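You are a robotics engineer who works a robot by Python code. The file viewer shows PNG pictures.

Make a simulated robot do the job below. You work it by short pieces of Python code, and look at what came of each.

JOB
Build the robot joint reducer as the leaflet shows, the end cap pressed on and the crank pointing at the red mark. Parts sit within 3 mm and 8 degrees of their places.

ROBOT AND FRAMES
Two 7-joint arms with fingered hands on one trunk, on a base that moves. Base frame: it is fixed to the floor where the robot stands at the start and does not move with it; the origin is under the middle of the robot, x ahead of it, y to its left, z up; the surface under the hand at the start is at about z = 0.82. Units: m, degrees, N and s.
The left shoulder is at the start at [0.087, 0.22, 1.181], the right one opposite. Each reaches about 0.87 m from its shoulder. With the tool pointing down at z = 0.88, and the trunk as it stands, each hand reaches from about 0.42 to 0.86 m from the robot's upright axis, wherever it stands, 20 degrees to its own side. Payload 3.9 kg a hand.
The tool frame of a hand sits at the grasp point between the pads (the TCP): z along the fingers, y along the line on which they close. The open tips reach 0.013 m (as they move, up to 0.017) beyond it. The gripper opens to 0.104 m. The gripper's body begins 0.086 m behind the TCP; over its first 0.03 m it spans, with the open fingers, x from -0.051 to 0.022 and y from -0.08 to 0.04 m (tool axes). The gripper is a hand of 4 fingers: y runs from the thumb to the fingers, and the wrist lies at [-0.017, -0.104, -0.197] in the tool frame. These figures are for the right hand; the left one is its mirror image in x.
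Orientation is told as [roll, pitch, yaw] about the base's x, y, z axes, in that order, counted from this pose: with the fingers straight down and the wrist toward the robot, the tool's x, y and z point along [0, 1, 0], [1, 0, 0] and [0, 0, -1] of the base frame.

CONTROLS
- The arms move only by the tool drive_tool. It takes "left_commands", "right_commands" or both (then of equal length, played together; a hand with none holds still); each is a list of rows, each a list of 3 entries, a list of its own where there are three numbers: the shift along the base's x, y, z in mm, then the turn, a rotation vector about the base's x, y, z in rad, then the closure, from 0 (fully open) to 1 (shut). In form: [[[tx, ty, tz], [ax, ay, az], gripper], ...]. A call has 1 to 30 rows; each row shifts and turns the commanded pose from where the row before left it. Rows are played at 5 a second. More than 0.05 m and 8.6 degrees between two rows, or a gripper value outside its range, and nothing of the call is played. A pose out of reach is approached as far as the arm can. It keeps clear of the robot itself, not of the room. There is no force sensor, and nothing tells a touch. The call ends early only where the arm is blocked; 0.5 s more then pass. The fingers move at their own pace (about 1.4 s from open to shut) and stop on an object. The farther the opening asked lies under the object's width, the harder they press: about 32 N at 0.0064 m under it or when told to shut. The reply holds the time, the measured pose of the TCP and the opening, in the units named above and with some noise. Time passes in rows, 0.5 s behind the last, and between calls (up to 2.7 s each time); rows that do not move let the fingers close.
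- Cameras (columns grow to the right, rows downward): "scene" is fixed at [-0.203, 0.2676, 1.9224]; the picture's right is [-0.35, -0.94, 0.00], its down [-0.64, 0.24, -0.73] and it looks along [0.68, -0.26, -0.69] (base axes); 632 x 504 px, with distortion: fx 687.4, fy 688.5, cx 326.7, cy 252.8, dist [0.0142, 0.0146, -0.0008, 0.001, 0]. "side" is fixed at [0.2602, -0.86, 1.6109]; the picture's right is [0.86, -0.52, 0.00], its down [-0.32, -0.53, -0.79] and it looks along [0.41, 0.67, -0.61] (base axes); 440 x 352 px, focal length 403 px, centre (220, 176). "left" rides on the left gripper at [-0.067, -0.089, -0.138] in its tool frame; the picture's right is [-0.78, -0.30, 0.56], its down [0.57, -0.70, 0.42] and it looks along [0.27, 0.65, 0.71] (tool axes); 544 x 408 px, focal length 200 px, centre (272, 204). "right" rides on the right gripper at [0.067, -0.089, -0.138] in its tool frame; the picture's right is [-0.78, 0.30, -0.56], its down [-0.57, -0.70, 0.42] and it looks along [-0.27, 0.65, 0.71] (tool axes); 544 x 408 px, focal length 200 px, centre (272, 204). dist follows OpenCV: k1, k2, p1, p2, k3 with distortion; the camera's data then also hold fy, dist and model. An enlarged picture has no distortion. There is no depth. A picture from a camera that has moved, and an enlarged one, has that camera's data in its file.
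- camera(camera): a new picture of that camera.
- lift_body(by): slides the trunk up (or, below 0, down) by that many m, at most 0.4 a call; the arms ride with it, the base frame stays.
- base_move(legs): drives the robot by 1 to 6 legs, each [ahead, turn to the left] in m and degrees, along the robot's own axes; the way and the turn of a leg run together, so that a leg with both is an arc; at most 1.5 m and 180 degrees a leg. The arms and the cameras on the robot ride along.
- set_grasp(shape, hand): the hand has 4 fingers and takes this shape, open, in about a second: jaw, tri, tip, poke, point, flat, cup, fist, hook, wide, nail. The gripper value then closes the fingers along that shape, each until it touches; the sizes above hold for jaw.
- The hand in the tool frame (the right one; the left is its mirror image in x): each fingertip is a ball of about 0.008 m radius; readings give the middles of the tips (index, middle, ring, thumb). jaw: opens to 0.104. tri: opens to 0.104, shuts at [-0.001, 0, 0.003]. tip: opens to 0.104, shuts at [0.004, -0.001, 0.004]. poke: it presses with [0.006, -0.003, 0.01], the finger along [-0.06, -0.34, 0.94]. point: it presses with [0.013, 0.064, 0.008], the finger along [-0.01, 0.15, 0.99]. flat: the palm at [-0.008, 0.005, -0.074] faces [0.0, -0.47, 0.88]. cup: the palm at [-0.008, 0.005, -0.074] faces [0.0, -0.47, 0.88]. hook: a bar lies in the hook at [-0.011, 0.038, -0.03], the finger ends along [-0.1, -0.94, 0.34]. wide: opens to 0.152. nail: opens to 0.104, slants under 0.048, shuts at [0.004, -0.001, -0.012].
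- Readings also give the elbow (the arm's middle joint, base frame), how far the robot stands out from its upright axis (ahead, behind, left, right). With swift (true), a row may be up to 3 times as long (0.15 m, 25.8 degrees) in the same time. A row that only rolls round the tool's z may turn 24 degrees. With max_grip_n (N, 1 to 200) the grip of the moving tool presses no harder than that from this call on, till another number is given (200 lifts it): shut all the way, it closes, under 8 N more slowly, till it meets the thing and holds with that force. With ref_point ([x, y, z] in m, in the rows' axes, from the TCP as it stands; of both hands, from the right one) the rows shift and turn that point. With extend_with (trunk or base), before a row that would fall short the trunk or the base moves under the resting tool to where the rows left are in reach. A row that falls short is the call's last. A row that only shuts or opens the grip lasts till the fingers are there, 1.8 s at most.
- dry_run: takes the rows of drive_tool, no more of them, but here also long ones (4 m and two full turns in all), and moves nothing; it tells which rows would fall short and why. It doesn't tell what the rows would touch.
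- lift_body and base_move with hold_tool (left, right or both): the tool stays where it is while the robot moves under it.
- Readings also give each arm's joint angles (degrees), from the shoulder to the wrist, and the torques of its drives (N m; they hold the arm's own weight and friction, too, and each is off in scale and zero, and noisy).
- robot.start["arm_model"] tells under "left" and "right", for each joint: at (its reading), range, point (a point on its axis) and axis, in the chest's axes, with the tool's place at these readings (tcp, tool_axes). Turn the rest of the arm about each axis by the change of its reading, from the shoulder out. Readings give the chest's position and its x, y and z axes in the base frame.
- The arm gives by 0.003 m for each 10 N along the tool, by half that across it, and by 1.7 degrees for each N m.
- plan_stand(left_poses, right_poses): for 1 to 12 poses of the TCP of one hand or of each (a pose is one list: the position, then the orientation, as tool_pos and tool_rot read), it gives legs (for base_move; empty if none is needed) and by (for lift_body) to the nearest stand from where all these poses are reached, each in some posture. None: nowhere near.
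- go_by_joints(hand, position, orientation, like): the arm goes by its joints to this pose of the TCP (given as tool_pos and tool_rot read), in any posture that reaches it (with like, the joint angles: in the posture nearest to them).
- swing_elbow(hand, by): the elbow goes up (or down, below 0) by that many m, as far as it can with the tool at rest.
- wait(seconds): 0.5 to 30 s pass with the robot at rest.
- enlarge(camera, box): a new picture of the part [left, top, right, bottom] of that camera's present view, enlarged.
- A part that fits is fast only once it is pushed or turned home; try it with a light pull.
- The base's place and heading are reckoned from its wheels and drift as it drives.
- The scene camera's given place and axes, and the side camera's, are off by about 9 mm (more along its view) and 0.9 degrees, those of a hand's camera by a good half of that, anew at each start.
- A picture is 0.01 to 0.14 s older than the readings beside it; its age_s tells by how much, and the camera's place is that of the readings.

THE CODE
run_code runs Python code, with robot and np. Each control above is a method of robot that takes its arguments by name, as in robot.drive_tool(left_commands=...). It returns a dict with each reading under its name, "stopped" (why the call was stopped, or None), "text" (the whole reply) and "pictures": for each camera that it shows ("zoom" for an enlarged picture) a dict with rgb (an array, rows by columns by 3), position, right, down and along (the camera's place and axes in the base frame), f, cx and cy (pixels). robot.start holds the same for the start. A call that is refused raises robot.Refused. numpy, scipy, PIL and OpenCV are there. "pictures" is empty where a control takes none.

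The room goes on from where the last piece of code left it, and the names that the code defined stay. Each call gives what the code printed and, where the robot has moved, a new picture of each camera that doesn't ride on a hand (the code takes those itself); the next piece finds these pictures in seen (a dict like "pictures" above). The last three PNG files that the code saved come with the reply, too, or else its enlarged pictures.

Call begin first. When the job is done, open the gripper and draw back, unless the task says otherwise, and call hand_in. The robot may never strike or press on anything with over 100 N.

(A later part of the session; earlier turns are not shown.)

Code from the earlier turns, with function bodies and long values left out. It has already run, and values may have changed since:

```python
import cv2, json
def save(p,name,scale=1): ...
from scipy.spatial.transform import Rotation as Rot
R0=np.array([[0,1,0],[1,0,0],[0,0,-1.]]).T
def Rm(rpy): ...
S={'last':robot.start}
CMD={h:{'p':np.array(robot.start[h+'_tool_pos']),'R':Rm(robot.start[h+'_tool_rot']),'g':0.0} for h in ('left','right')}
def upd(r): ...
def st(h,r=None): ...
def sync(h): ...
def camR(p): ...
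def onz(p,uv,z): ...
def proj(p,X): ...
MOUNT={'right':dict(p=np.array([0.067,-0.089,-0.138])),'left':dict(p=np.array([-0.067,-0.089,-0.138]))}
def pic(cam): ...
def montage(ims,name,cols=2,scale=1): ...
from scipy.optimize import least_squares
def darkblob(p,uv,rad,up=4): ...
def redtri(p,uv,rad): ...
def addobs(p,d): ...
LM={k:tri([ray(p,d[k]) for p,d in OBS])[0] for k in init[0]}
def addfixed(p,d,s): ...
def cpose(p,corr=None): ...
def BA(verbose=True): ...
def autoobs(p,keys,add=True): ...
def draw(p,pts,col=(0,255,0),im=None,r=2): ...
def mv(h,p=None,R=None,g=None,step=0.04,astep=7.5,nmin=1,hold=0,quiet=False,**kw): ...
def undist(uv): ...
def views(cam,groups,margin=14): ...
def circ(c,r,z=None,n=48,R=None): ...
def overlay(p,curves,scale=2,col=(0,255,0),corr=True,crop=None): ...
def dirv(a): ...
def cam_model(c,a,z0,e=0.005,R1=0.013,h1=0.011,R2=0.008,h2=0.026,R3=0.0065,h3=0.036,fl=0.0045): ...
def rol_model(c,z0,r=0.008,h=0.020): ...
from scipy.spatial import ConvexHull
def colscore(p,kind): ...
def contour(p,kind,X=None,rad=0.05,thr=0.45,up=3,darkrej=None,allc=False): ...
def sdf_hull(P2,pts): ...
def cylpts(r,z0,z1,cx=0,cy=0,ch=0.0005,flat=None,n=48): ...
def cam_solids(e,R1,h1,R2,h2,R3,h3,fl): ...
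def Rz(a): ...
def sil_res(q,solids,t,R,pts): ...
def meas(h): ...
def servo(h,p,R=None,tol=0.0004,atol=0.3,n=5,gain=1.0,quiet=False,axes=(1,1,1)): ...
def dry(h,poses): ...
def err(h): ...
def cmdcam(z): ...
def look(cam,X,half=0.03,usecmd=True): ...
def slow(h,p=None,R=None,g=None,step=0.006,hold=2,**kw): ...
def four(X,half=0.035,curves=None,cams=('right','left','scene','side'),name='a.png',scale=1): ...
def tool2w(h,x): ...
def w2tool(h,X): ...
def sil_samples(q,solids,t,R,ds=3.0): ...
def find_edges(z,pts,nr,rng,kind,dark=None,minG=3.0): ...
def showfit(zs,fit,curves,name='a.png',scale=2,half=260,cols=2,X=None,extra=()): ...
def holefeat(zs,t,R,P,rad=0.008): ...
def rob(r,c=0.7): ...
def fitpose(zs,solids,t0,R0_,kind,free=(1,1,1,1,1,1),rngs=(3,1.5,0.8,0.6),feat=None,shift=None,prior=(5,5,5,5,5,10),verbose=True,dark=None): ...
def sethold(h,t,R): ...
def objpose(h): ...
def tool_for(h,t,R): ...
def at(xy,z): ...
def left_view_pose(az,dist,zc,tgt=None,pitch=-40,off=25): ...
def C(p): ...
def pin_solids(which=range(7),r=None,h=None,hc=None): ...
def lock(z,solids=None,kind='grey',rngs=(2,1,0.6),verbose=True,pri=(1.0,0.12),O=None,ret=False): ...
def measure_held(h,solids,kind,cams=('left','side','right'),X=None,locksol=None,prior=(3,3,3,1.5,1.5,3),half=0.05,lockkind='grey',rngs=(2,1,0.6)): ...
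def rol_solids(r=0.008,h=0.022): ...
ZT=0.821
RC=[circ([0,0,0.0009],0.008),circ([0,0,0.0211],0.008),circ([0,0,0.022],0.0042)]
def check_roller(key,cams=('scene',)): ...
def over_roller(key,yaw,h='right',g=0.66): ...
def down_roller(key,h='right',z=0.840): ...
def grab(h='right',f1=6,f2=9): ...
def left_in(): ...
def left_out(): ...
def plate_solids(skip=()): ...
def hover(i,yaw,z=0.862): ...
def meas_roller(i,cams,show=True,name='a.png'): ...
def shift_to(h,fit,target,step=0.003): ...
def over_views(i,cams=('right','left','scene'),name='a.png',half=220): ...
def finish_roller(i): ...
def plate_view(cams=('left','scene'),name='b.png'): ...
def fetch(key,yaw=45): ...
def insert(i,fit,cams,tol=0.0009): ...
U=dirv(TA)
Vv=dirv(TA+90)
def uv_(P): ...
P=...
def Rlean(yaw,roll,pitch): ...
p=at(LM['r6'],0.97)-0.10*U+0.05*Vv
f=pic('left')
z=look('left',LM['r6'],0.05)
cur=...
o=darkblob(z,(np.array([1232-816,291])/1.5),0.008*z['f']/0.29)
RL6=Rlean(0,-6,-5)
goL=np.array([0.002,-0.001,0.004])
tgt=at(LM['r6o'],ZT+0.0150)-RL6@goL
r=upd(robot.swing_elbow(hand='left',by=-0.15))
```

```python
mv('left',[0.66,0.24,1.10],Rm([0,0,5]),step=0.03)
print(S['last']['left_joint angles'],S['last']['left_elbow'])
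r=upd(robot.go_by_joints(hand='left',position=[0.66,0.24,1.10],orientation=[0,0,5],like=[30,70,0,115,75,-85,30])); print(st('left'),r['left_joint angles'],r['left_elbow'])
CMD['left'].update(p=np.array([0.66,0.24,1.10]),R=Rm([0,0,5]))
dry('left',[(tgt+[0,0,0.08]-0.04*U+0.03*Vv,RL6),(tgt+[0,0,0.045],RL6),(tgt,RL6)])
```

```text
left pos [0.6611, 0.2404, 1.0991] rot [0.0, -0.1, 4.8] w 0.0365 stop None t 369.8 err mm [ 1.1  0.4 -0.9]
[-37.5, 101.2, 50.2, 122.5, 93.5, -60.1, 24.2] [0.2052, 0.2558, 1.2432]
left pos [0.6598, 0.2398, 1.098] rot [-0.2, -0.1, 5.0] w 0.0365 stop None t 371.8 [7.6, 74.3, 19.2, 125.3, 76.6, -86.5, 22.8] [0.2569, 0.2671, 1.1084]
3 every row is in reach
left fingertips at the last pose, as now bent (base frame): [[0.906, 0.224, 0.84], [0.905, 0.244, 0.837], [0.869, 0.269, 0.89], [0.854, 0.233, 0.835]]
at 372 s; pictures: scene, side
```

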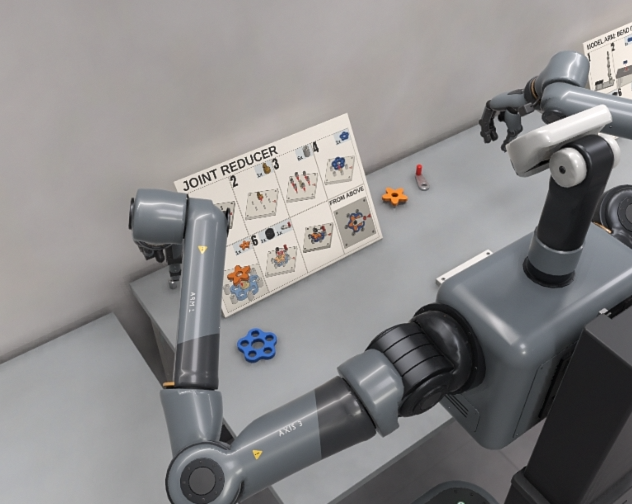

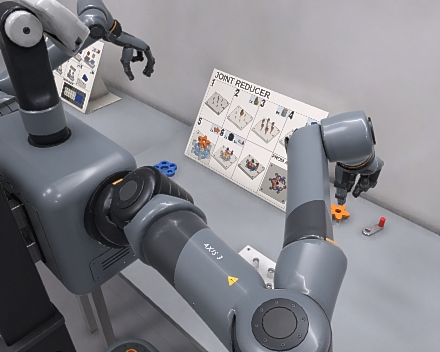

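```python
mv('left',tgt+[0,0,0.08]-0.06*U+0.03*Vv,RL6,step=0.02)
slow('left',tgt+[0,0,0.045],RL6,step=0.008)
f=pic('left'); z=look('left',LM['r6o'],0.04); o=autoobs(z,['r6o'],add=False); P=onz(C(z),o['r6o'],0.8416); print(P,P-LM['r6o'])
zs_=look('side',tgt+[0,0,0.1],0.15); zc=look('scene',tgt+[0,0,0.1],0.15)
montage([f,draw(z,o.values()),zs_,zc],'a.png')
```

```text
left pos [0.8124, 0.2447, 0.9195] rot [-6.0, -5.1, -0.1] w 0.0365 stop None t 375.2 err mm [-1.6 -1.1 -0.8]
left pos [0.8796, 0.2342, 0.8844] rot [-6.0, -5.1, -0.1] w 0.0365 stop None t 377.9 err mm [-0.3  0.6 -0.9]
Traceback (most recent call last):
  File "code63", line 4, in <module>
    f=pic('left'); z=look('left',LM['r6o'],0.04); o=autoobs(z,['r6o'],add=False); P=onz(C(z),o['r6o'],0.8416); print(P,P-LM['r6o'])
                                                                                             ~^^^^^^^
KeyError: 'r6o'
at 378 s; pictures: scene, side, 671_zoom.png
```

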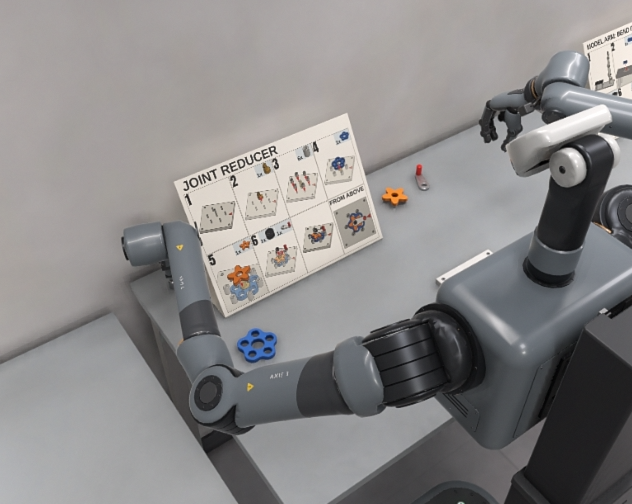

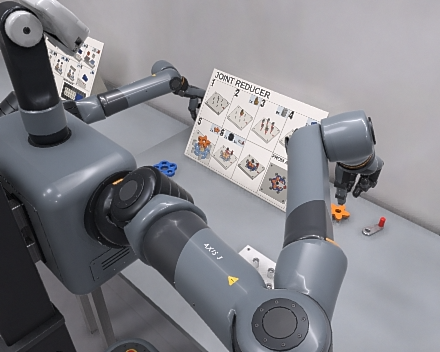

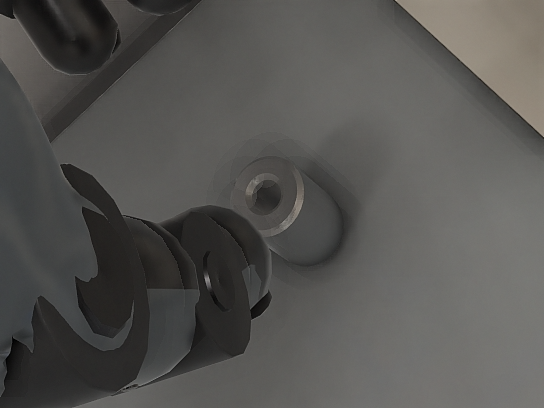

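```python
P=onz(C(z),(264.5,195),0.843); print(P,P-LM['r6o'])
xy=(P+LM['r6o'])/2
tgt=at(xy,ZT+0.0150)-RL6@goL
slow('left',tgt,RL6,step=0.005)
f=pic('left'); z=look('left',at(xy,0.835),0.03,usecmd=False); zc=look('scene',tgt+[0,0,0.02],0.06); zs_=look('side',tgt+[0,0,0.1],0.15)
tips=[circ(tool2w('left',t_),0.008,R=camR(C(z)).T) for t_ in S['last']['left_fingertips']]
montage([f,overlay(z,tips+[c+at(xy,ZT) for c in RC],1),zs_,zc],'a.png')
```

```text
[0.88098506 0.23544774 0.843     ] [0.00169733 0.00026136 0.0014    ]
left pos [0.8812, 0.2346, 0.8393] rot [-6.0, -5.1, -0.1] w 0.0365 stop None t 380.4 err mm [ 0.4  0.9 -1. ]
at 380 s; pictures: scene, side, a.png
```

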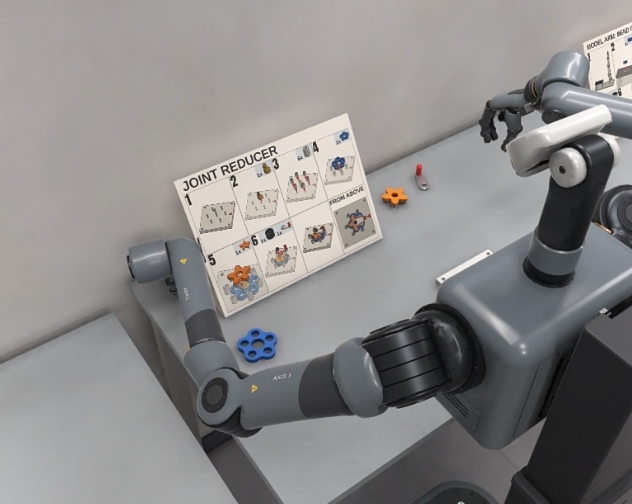

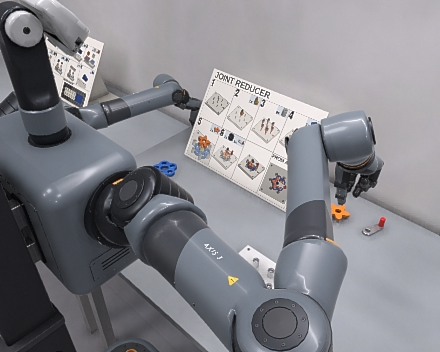

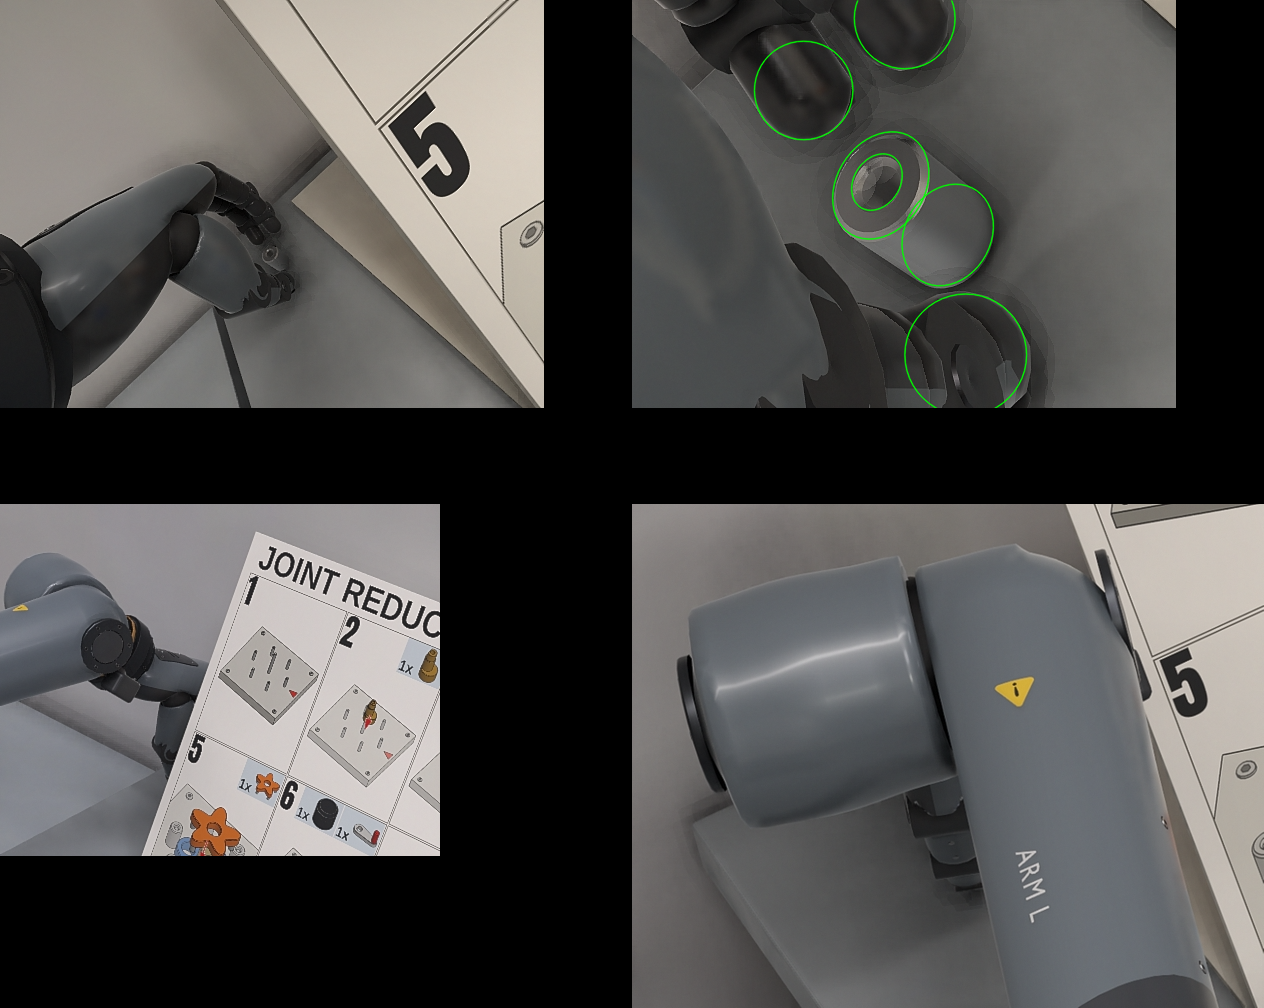

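```python
grab('left'); sethold('left',at(xy,ZT),np.eye(3)); 
slow('left',tgt+[0,0,0.03],step=0.005,hold=0)
mv('left',tgt+[0,0,0.08]-0.07*U+0.03*Vv,step=0.012)
mv('left',[0.66,0.20,1.0],step=0.025,hold=2)
t,R=objpose('left'); z=look('left',t+[0,0,0.012],0.03,usecmd=False)
save({'rgb':overlay(z,[c@R.T+t for c in RC],1.5)},'a.png'); print(S['last']['left_elbow'])
dry('right',[([0.90,-0.41,0.98],Rm([0,0,25])),([0.98,-0.335,0.95],Rm([0,0,25])),([0.98,-0.335,0.84],Rm([0,0,25]))])
```

```text
grip [[-0.0078, 0.0107, 0.0032], [0.0109, 0.0086, 0.0041], [0.0295, -0.0059, -0.0609], [-0.0004, -0.0156, 0.0036]] 0.0074
in tool [ 0.0036 -0.0023  0.0189]
left pos [0.8819, 0.2333, 0.8696] rot [-6.0, -5.2, -0.2] w 0.0077 stop None t 385.4 err mm [ 1.1 -0.4 -0.7]
left pos [0.8054, 0.2439, 0.9185] rot [-6.0, -5.2, -0.2] w 0.0076 stop None t 387.4 err mm [ 0.2  0.7 -1.8]
left pos [0.6627, 0.2013, 0.9998] rot [-6.0, -5.2, -0.2] w 0.0076 stop None t 389.7 err mm [ 2.7  1.3 -0.2]
[0.2097, 0.2475, 1.0616]
3 every row is in reach
right fingertips at the last pose, as now bent (base frame): [[0.994, -0.318, 0.836], [1.001, -0.337, 0.836], [0.986, -0.365, 0.894], [0.96, -0.344, 0.837]]
at 390 s; pictures: scene, side, a.png
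```

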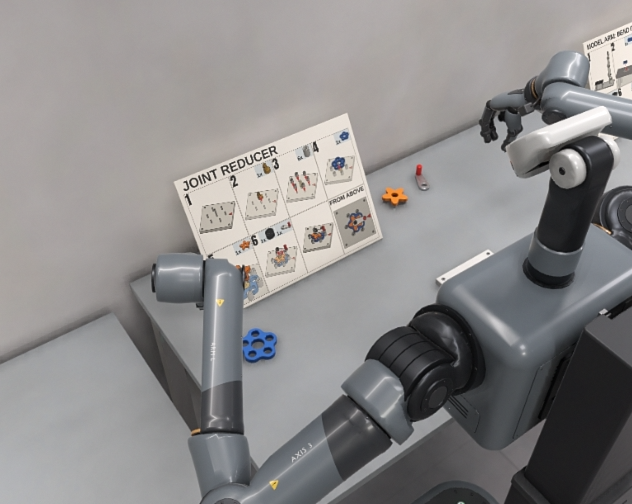

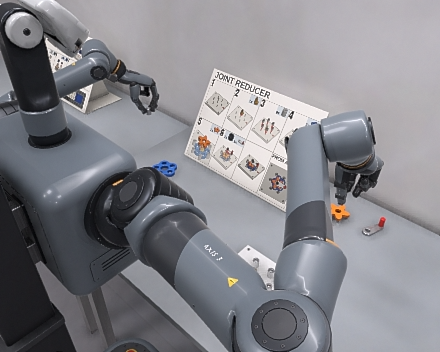

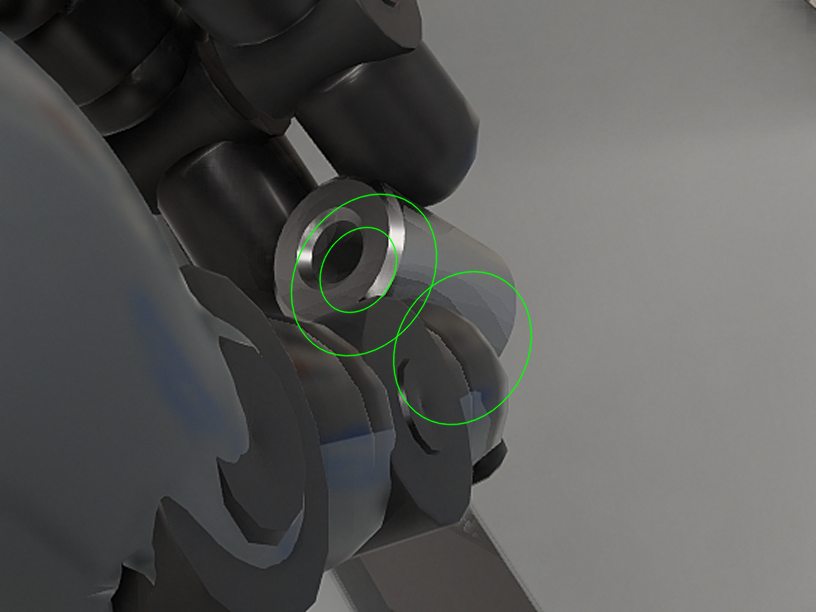

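```python
mv('right',[0.86,-0.52,1.09],Rm([0,0,15]),step=0.03)
print(S['last']['right_joint angles'],S['last']['right_elbow'])
r=upd(robot.go_by_joints(hand='right',position=[0.86,-0.52,1.09],orientation=[0,0,15],like=[25,72,0,115,75,-85,30])); print(st('right'),r['right_joint angles'],r['right_elbow'])
CMD['right'].update(p=np.array([0.86,-0.52,1.09]),R=Rm([0,0,15]))
STAR=np.array([0.981,-0.335,0.83]);CRK=np.array([1.01,-0.42,0.83])
SV=[];KV=[]
for p,rpy in (([0.95,-0.45,0.95],[0,0,15]),([1.0,-0.50,0.95],[0,0,55])):
    mv('right',p,Rm(rpy),step=0.02,astep=5,hold=3)
    SV.append(look('right',STAR,0.05));KV.append(look('right',CRK,0.05))
SV.append(look('scene',STAR,0.04));KV.append(look('scene',CRK,0.04))
montage(SV+KV,'a.png',3)
```

```text
right pos [0.861, -0.5204, 1.0899] rot [-0.2, 0.2, 15.2] w 0.0233 stop None t 391.4 err mm [ 1.  -0.4 -0.1]
[122.1, 122.5, -115.5, 127.1, 85.6, -59.1, 29.2] [0.4518, -0.714, 1.2532]
right pos [0.8602, -0.5206, 1.0898] rot [0.1, 0.2, 15.0] w 0.0233 stop None t 395.6 [-1.1, 77.9, 24.0, 123.1, 74.3, -83.2, 27.4] [0.4899, -0.7103, 1.1197]
right pos [0.9502, -0.4491, 0.9492] rot [0.0, 0.2, 15.0] w 0.0233 stop None t 398.3 err mm [ 0.2  0.9 -0.8]
right pos [1.0013, -0.5017, 0.9495] rot [0.1, 0.1, 54.9] w 0.0233 stop None t 400.6 err mm [ 1.3 -1.7 -0.5]
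at 401 s; pictures: scene, side, a.png
```

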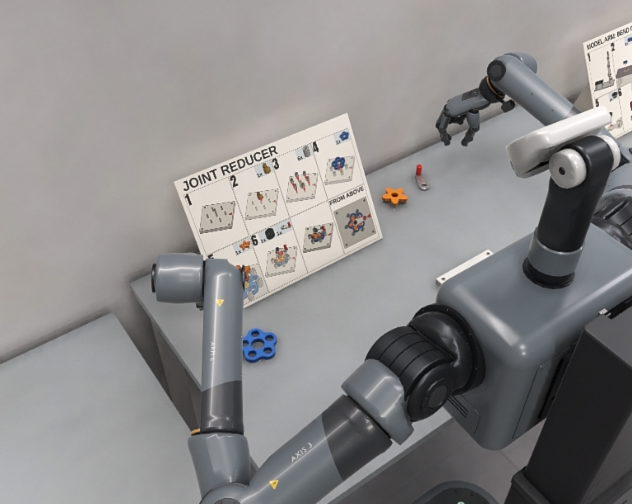

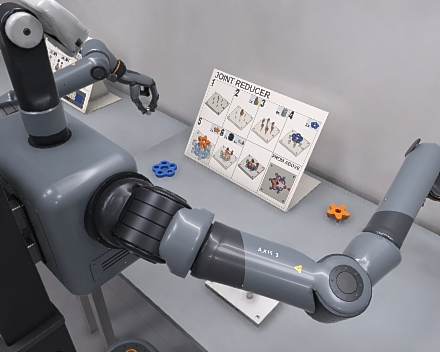

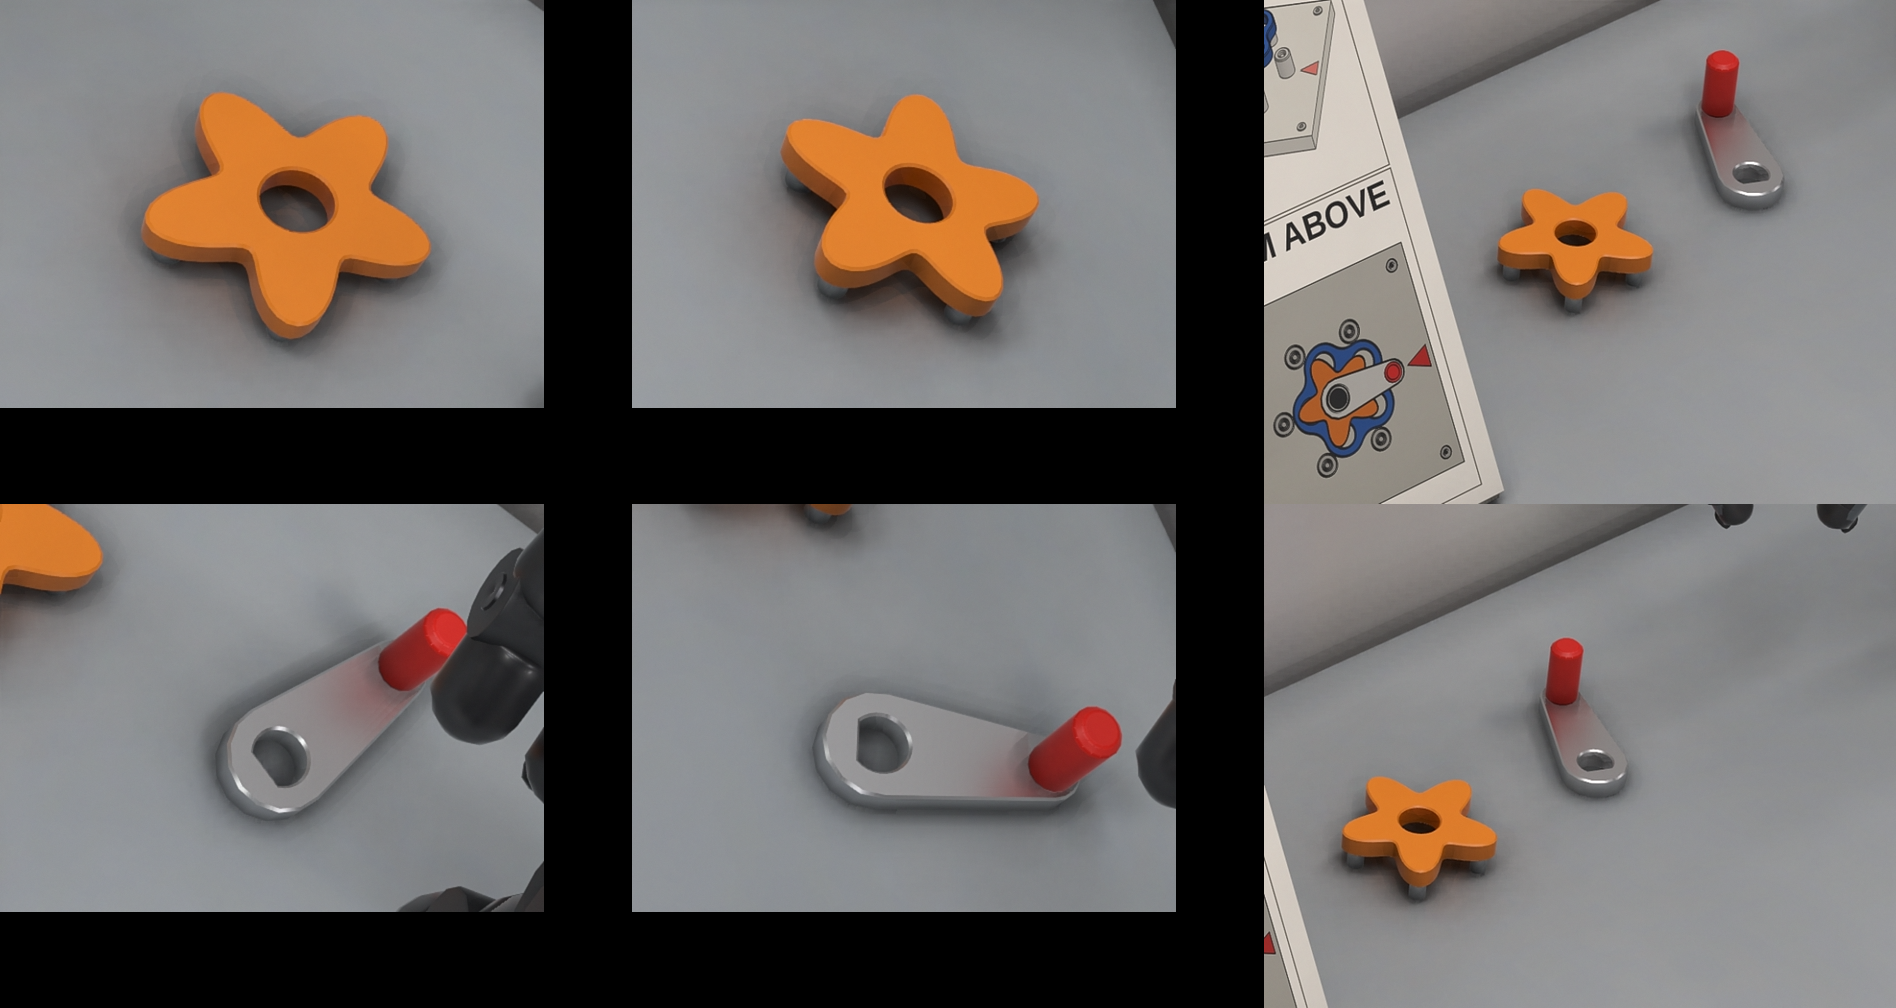

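```python
def rectify(z,c,zz,half=0.045,res=0.0002,grid=True):
    q=C(z);n=int(2*half/res); s=(np.arange(n)+.5)*res-half
    X,Y=np.meshgrid(c[0]+s,c[1]-s); uv=proj(q,np.c_[X.ravel(),Y.ravel(),np.full(X.size,zz)])-0.5
    im=cv2.remap(np.asarray(z['rgb']).astype(np.uint8),uv[:,0].reshape(n,n).astype(np.float32),uv[:,1].reshape(n,n).astype(np.float32),cv2.INTER_CUBIC)
    if grid:
        im=im.copy()
        for k in np.arange(-np.floor(half/0.01),np.floor(half/0.01)+1):
            for j in np.arange(-np.floor(half/0.01),np.floor(half/0.01)+1):
                cv2.drawMarker(im,(int(n/2+k*0.01/res),int(n/2+j*0.01/res)),(0,255,0) if (k or j) else (255,0,255),cv2.MARKER_CROSS,5,1)
    return im
zsd=look('side',STAR,0.04); zsd2=look('side',CRK,0.04)
montage([SV[2],zsd],'b.png',2,1.5)
montage([rectify(z,STAR,0.840) for z in SV+[zsd]]+[rectify(z,CRK,0.829) for z in KV+[zsd2]],'a.png',4)
```

```text
at 401 s; pictures: b.png, a.png
```

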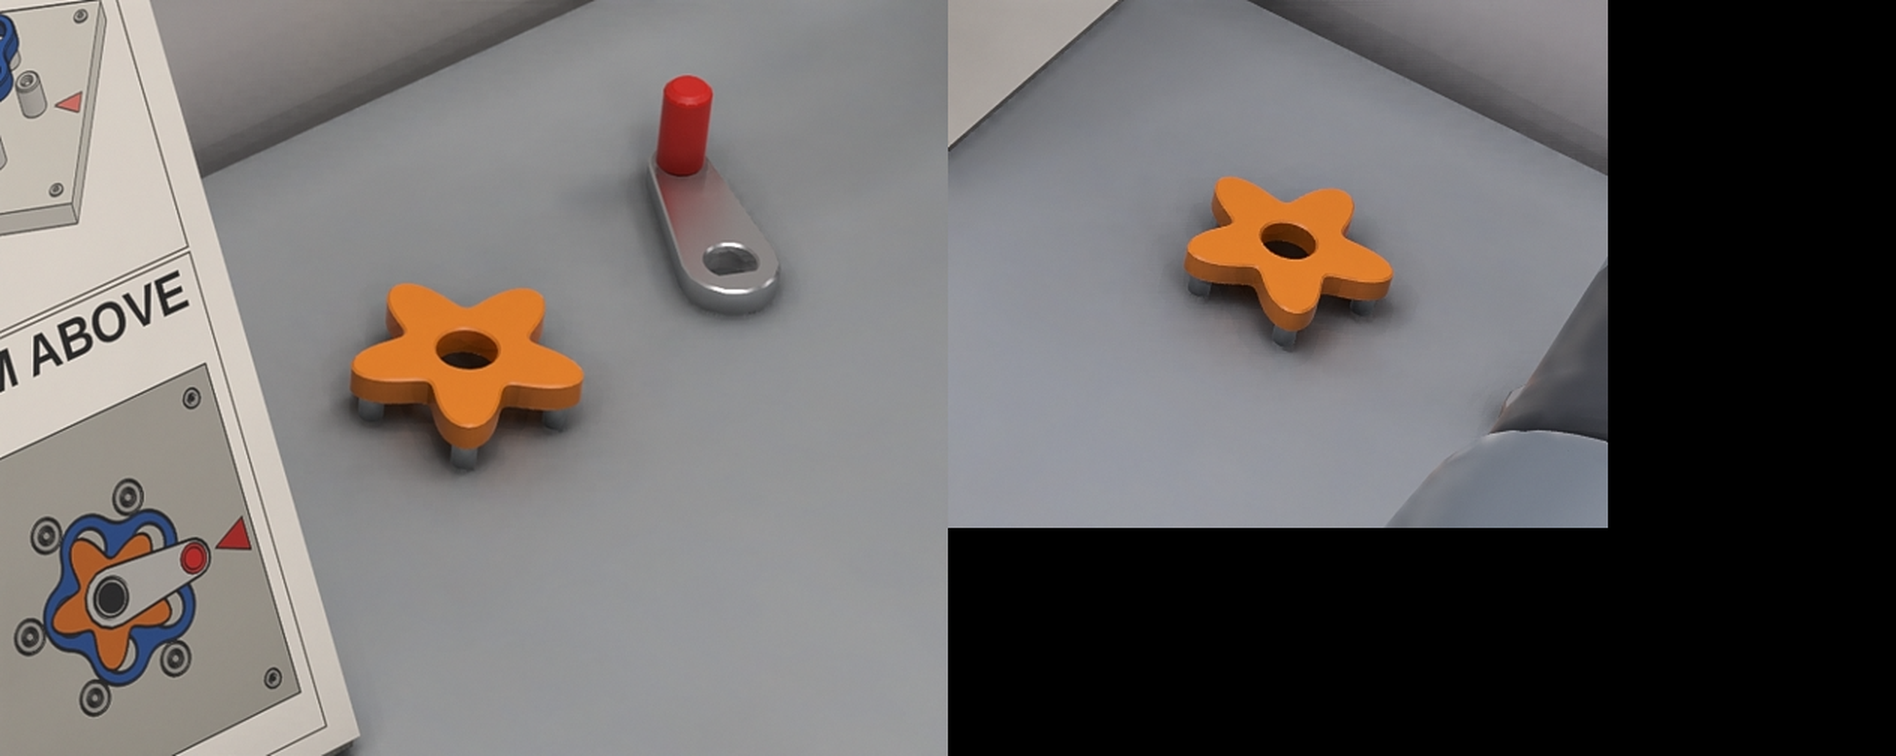

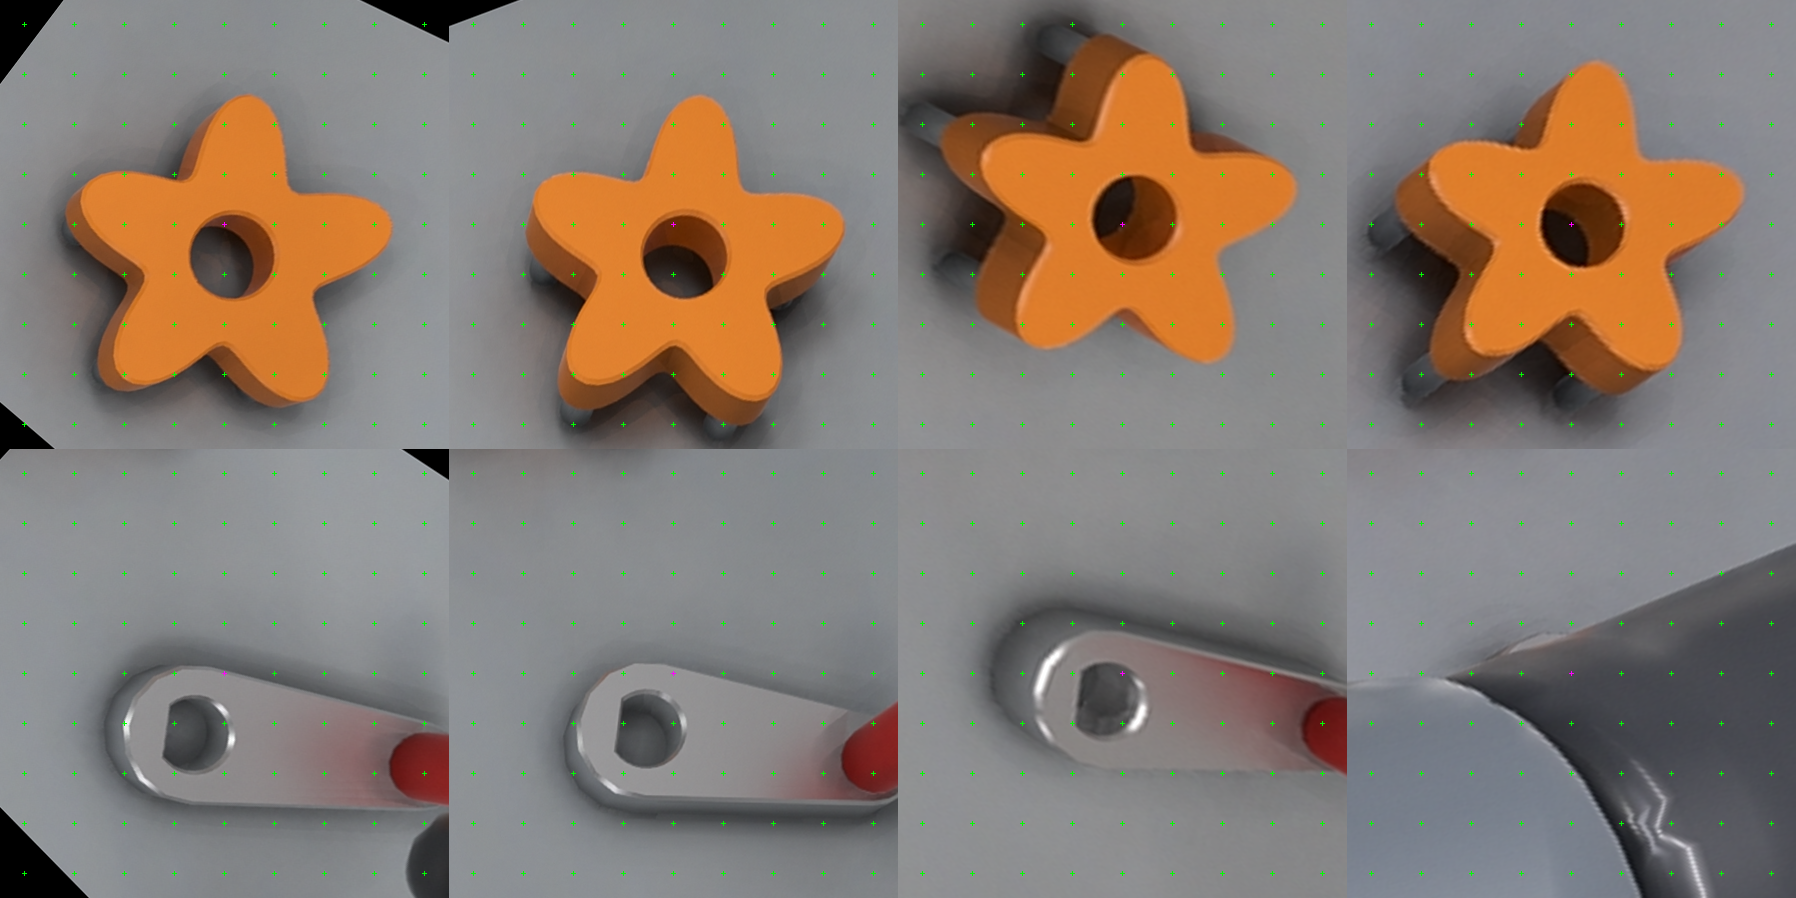

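```python
HS=[cylpts(0.0065,0,0.028,ch=0.0012)]
fit=fitpose(KV[1:2],HS,[1.0500,-0.4375,0.829],np.eye(3),'red',free=(1,1,0,0,0,0),shift={'right':0.01},rngs=(3,2,1,0.6),dark=50)
def f(x): return np.concatenate([rob(sil_res(q,[cylpts(x[2]/1000,0,x[3]/1000,ch=0.0012)],np.r_[x[:2]/1000,0.829],np.eye(3),E)/0.2,1) for q,E in fit[2]])
s=least_squares(f,np.r_[fit[0][:2]*1000,6.5,28]);print(s.x.round(2))
showfit(KV[1:2],fit,[circ([0,0,0],0.0065),circ([0,0,0.027],0.0065)],'b.png',cols=1)
HND=at(s.x[:2]/1000,0.829); RK_=Rm([0,0,-8])
go=np.array([-0.002,-0.001,0])
dry('right',[(at(HND,0.93),RK_),(at(HND,0.85),RK_),(at(HND,0.93),RK_),([0.72,-0.18,0.93],Rm([0,0,30])),([0.72,-0.18,0.85],Rm([0,0,30]))])
mv('right',at(HND,0.93)-RK_@go,RK_,g=0.68,step=0.02,astep=6)
slow('right',at(HND,0.89)-RK_@go,step=0.01)
z=look('right',HND+[0,0,0.015],0.04)
fit=fitpose([z],HS,HND,np.eye(3),'red',free=(1,1,0,0,0,0),shift={'right':0.01},rngs=(3,2,1,0.6),dark=50); print(fit[0]-HND)
showfit([z],fit,[circ([0,0,0],0.0065),circ([0,0,0.027],0.0065)],'a.png',cols=1,half=400)
```

```text
t [ 1.0493 -0.4376  0.829 ] yaw 0.0 axis tilt xy [0. 0.] sd [ 0.11  0.09  5.    5.    5.   10.  ] n [117] shift [ 0. -0.]
[1049.61 -437.37    6.69   27.08]
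7 every row is in reach
right fingertips at the last pose, as now bent (base frame): [[0.733, -0.162, 0.846], [0.742, -0.18, 0.846], [0.729, -0.209, 0.904], [0.702, -0.19, 0.847]]
right pos [1.0515, -0.4325, 0.9291] rot [0.0, -0.3, -8.1] w 0.0323 stop None t 403.3 err mm [ 0.6  3.  -0.9]
right pos [1.0518, -0.4351, 0.8904] rot [0.0, -0.2, -8.0] w 0.0323 stop None t 405.0 err mm [0.9 0.4 0.4]
t [ 1.0483 -0.4363  0.829 ] yaw 0.0 axis tilt xy [0. 0.] sd [ 0.1  0.1  5.   5.   5.  10. ] n [106] shift [ 0. -0.]
[-0.0013032   0.00103969  0.        ]
at 405 s; pictures: scene, side, b.png, a.png
```

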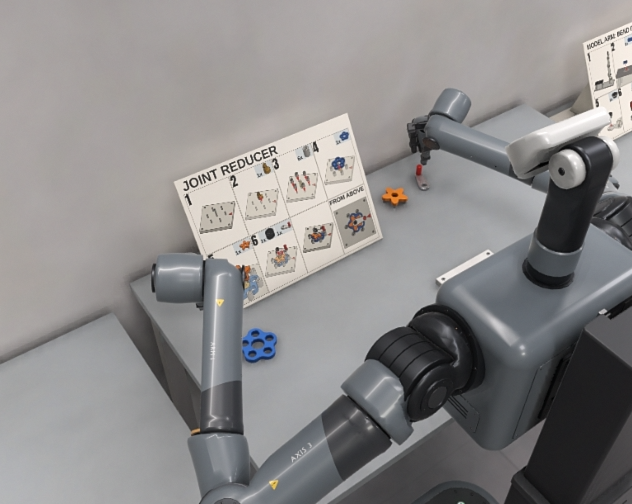

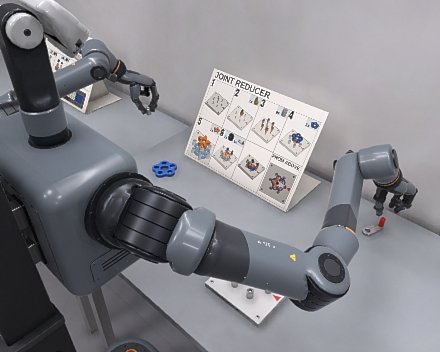

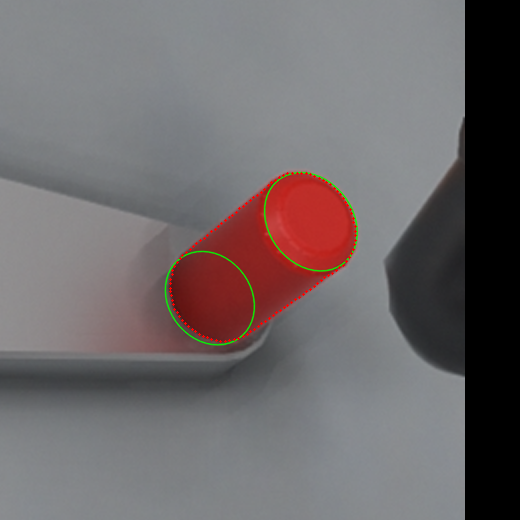

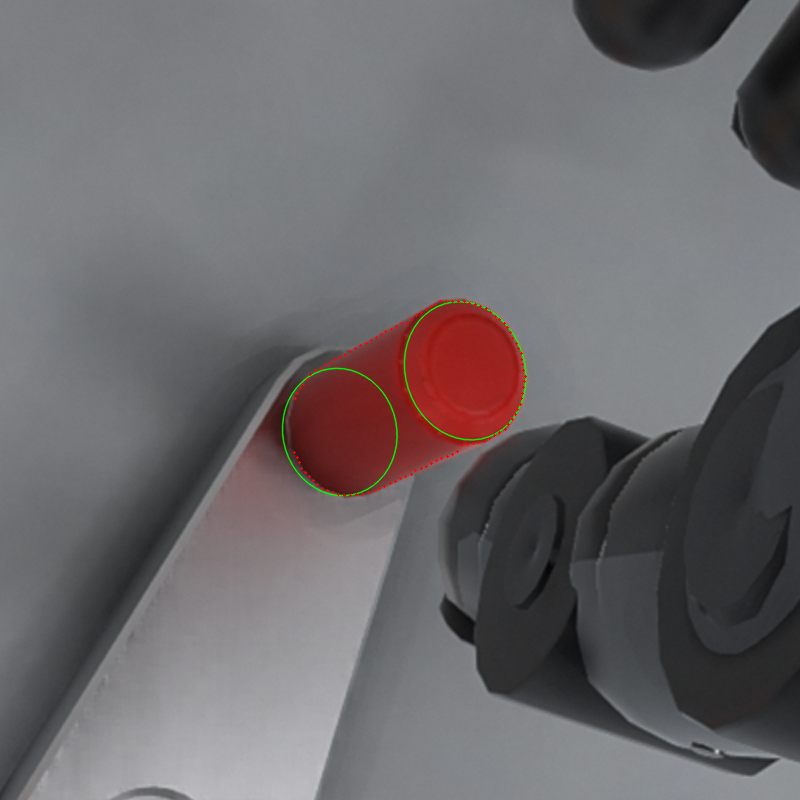

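```python
HND=(HND+2*fit[0])/3
slow('right',at(HND,0.8455)-RK_@go,step=0.007)
z0=look('right',HND-0.02*dirv(-8.5),0.05)
grab('right',6,16)
z1=look('right',HND-0.02*dirv(-8.5),0.05)
sethold('right',at(HND,ZT)-0.047*dirv(-8.5),Rz(-8.5))
slow('right',CMD['right']['p']+[0,0,0.015],step=0.004)
t,R=objpose('right')
z2=look('right',t+R@[0.027,0,0.008],0.05); z3=look('scene',t+R@[0.027,0,0.008],0.04); z4=look('side',t+R@[0.027,0,0.008],0.04)
def crank_outline(zz,R1=0.014,R2=0.0085,L=0.047):
    P=np.r_[circ([0,0,zz],R1),circ([L,0,zz],R2)]; h=ConvexHull(P[:,:2]); return P[np.r_[h.vertices,h.vertices[0]]]
def dhole(zz,r=0.0074,fl=0.0052):
    P=circ([0,0,zz],r); P[:,0]=np.maximum(P[:,0],-fl); return P
KC=[crank_outline(0.0),crank_outline(0.008),dhole(0.008),circ([0.047,0,0.008],0.0067),circ([0.047,0,0.034],0.0067)]
montage([z0,z1]+[overlay(z,[c@R.T+t for c in KC],1) for z in (z2,)]+[z3,z4],'a.png',3); print(S['last']['right_fingertips'],S['last']['right_gripper_width'])
```

```text
right pos [1.0511, -0.4338, 0.8451] rot [-0.1, -0.2, -8.0] w 0.0323 stop None t 407.0 err mm [ 1.1  1.  -0.4]
grip [[0.0085, 0.0102, 0.0046], [-0.0105, 0.0083, 0.0047], [-0.0301, -0.0064, -0.0618], [0.0003, -0.0125, 0.0034]] 0.0037
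in tool [-0.0016 -0.048   0.0245]
right pos [1.0518, -0.4344, 0.8601] rot [-0.1, -0.2, -8.0] w 0.004 stop None t 411.6 err mm [ 1.8  0.4 -0.4]
[[0.0087, 0.0093, 0.0039], [-0.0105, 0.0083, 0.0047], [-0.0299, -0.004, -0.065], [0.0008, -0.0119, 0.003]] 0.004
at 412 s; pictures: scene, side, a.png
```

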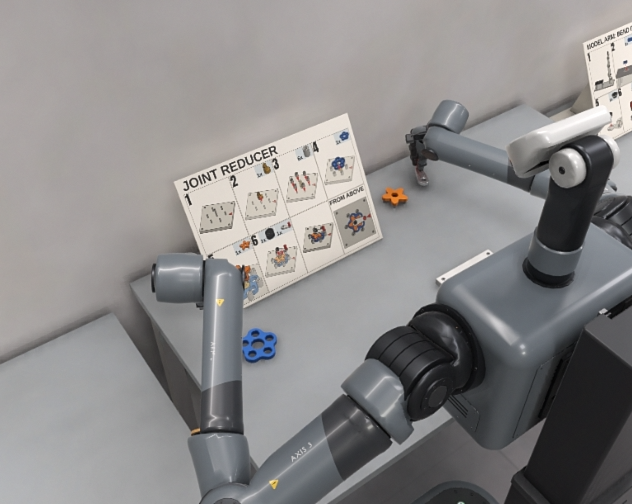

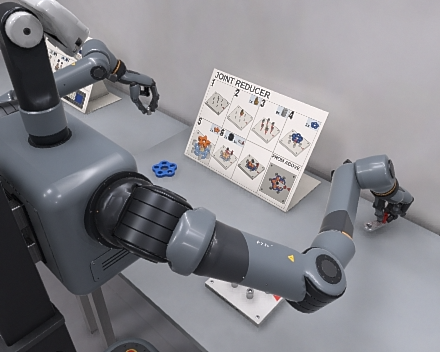

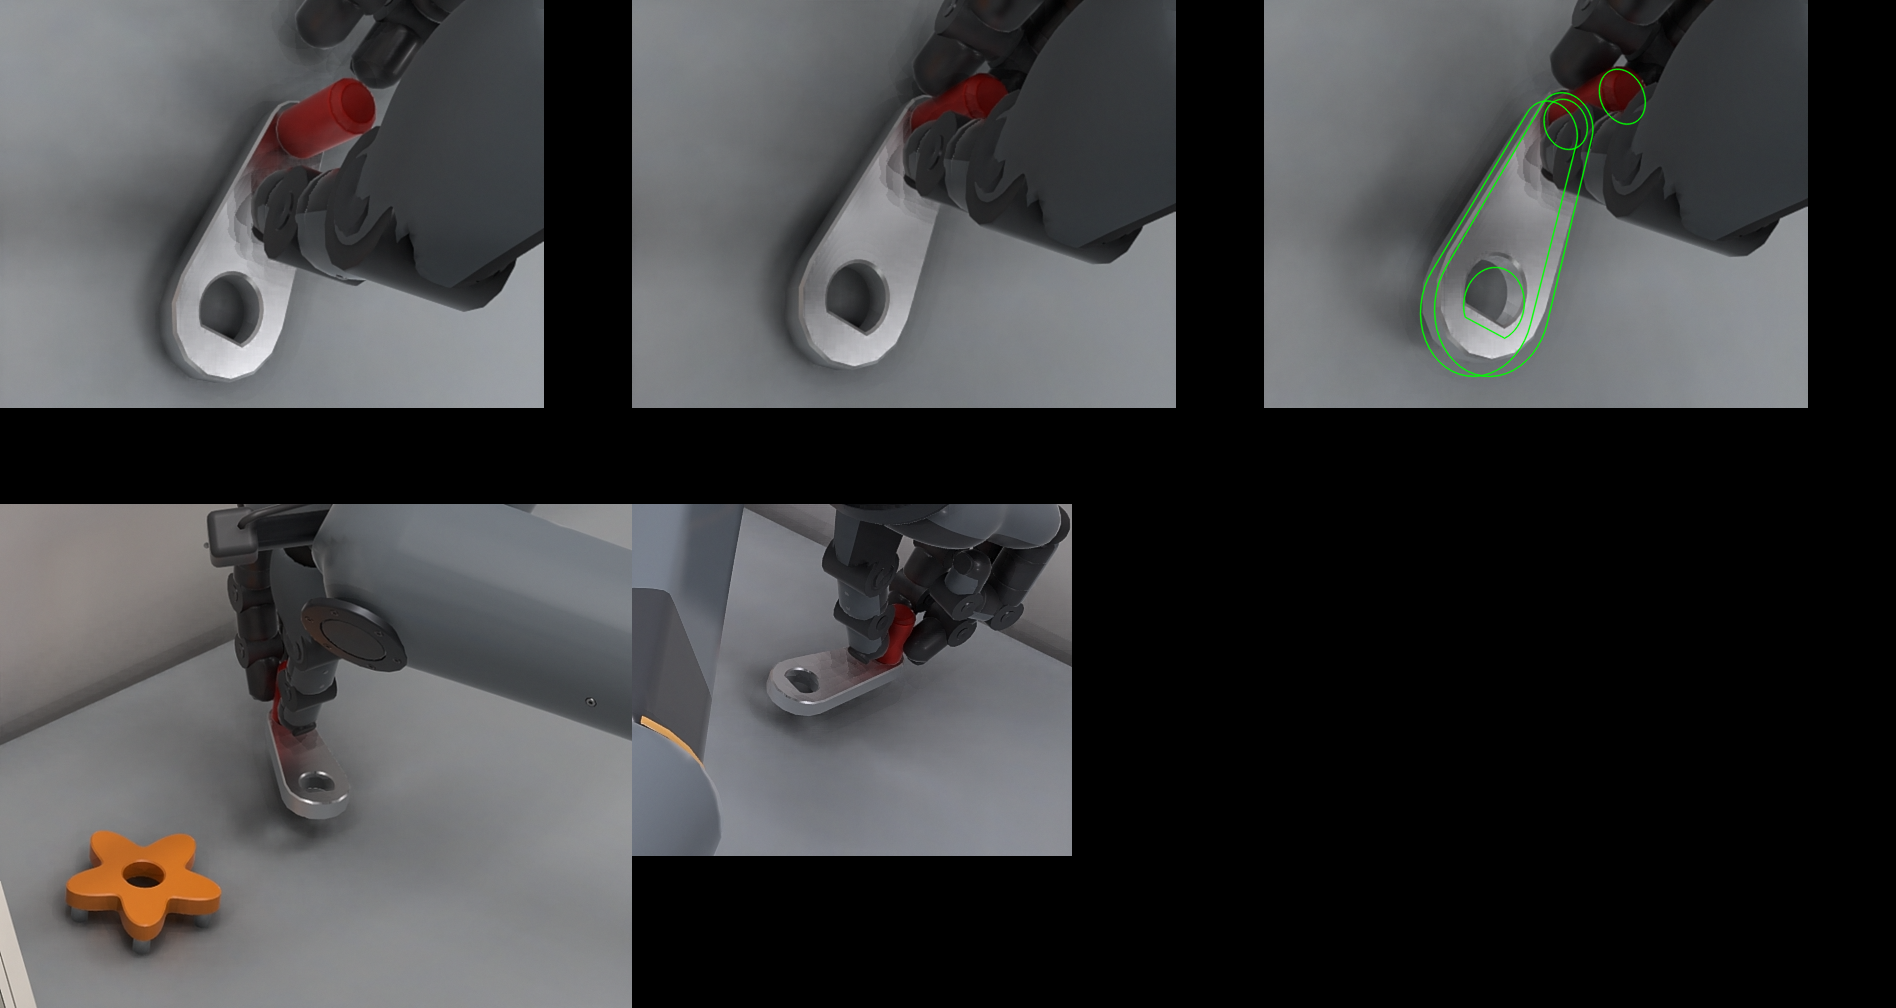

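```python
slow('right',at(CMD['right']['p'],0.94),step=0.015,hold=0)
way=[([0.84,-0.39,0.94],Rm([0,0,15])),([0.735,-0.19,0.92],Rm([0,0,28])),([0.735,-0.19,0.846],Rm([0,0,28]))]
dry('right',way)
mv('right',*way[0],step=0.025,astep=5); mv('right',*way[1],step=0.025,astep=5,hold=2)
t,R=objpose('right'); z2=look('right',t+R@[0.027,0,0.008],0.05)
slow('right',[0.735,-0.19,0.852],step=0.01); slow('right',[0.735,-0.19,0.8455],step=0.002)
t,R=objpose('right'); z3=look('right',t+R@[0.027,0,0.008],0.05)
montage([z2,overlay(z3,[c@R.T+t for c in KC],1),look('scene',t+R@[0.027,0,0.008],0.05)],'a.png',3); print(S['last']['right_joint angles'],S['last']['right_elbow'])
```

```text
right pos [1.0516, -0.4339, 0.9397] rot [-0.1, -0.2, -8.0] w 0.004 stop None t 413.2 err mm [ 1.6  0.9 -0.3]
3 every row is in reach
right fingertips at the last pose, as now bent (base frame): [[0.739, -0.178, 0.842], [0.748, -0.195, 0.842], [0.746, -0.218, 0.91], [0.725, -0.195, 0.843]]
right pos [0.8413, -0.3892, 0.9381] rot [0.1, -0.1, 15.0] w 0.0041 stop None t 415.5 err mm [ 1.3  0.8 -1.9]
right pos [0.7383, -0.1867, 0.9184] rot [0.2, 0.2, 28.1] w 0.0045 stop None t 418.1 err mm [ 3.3  3.3 -1.6]
right pos [0.7361, -0.1891, 0.8507] rot [0.1, 0.3, 28.1] w 0.0045 stop None t 420.2 err mm [ 1.1  0.9 -1.3]
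right pos [0.7363, -0.1882, 0.8456] rot [0.2, 0.3, 28.1] w 0.0045 stop None t 421.5 err mm [1.3 1.8 0.1]
[25.6, 47.3, -57.1, 130.6, 14.3, -78.9, 62.5] [0.5718, -0.5903, 0.9917]
at 422 s; pictures: scene, side, a.png
```

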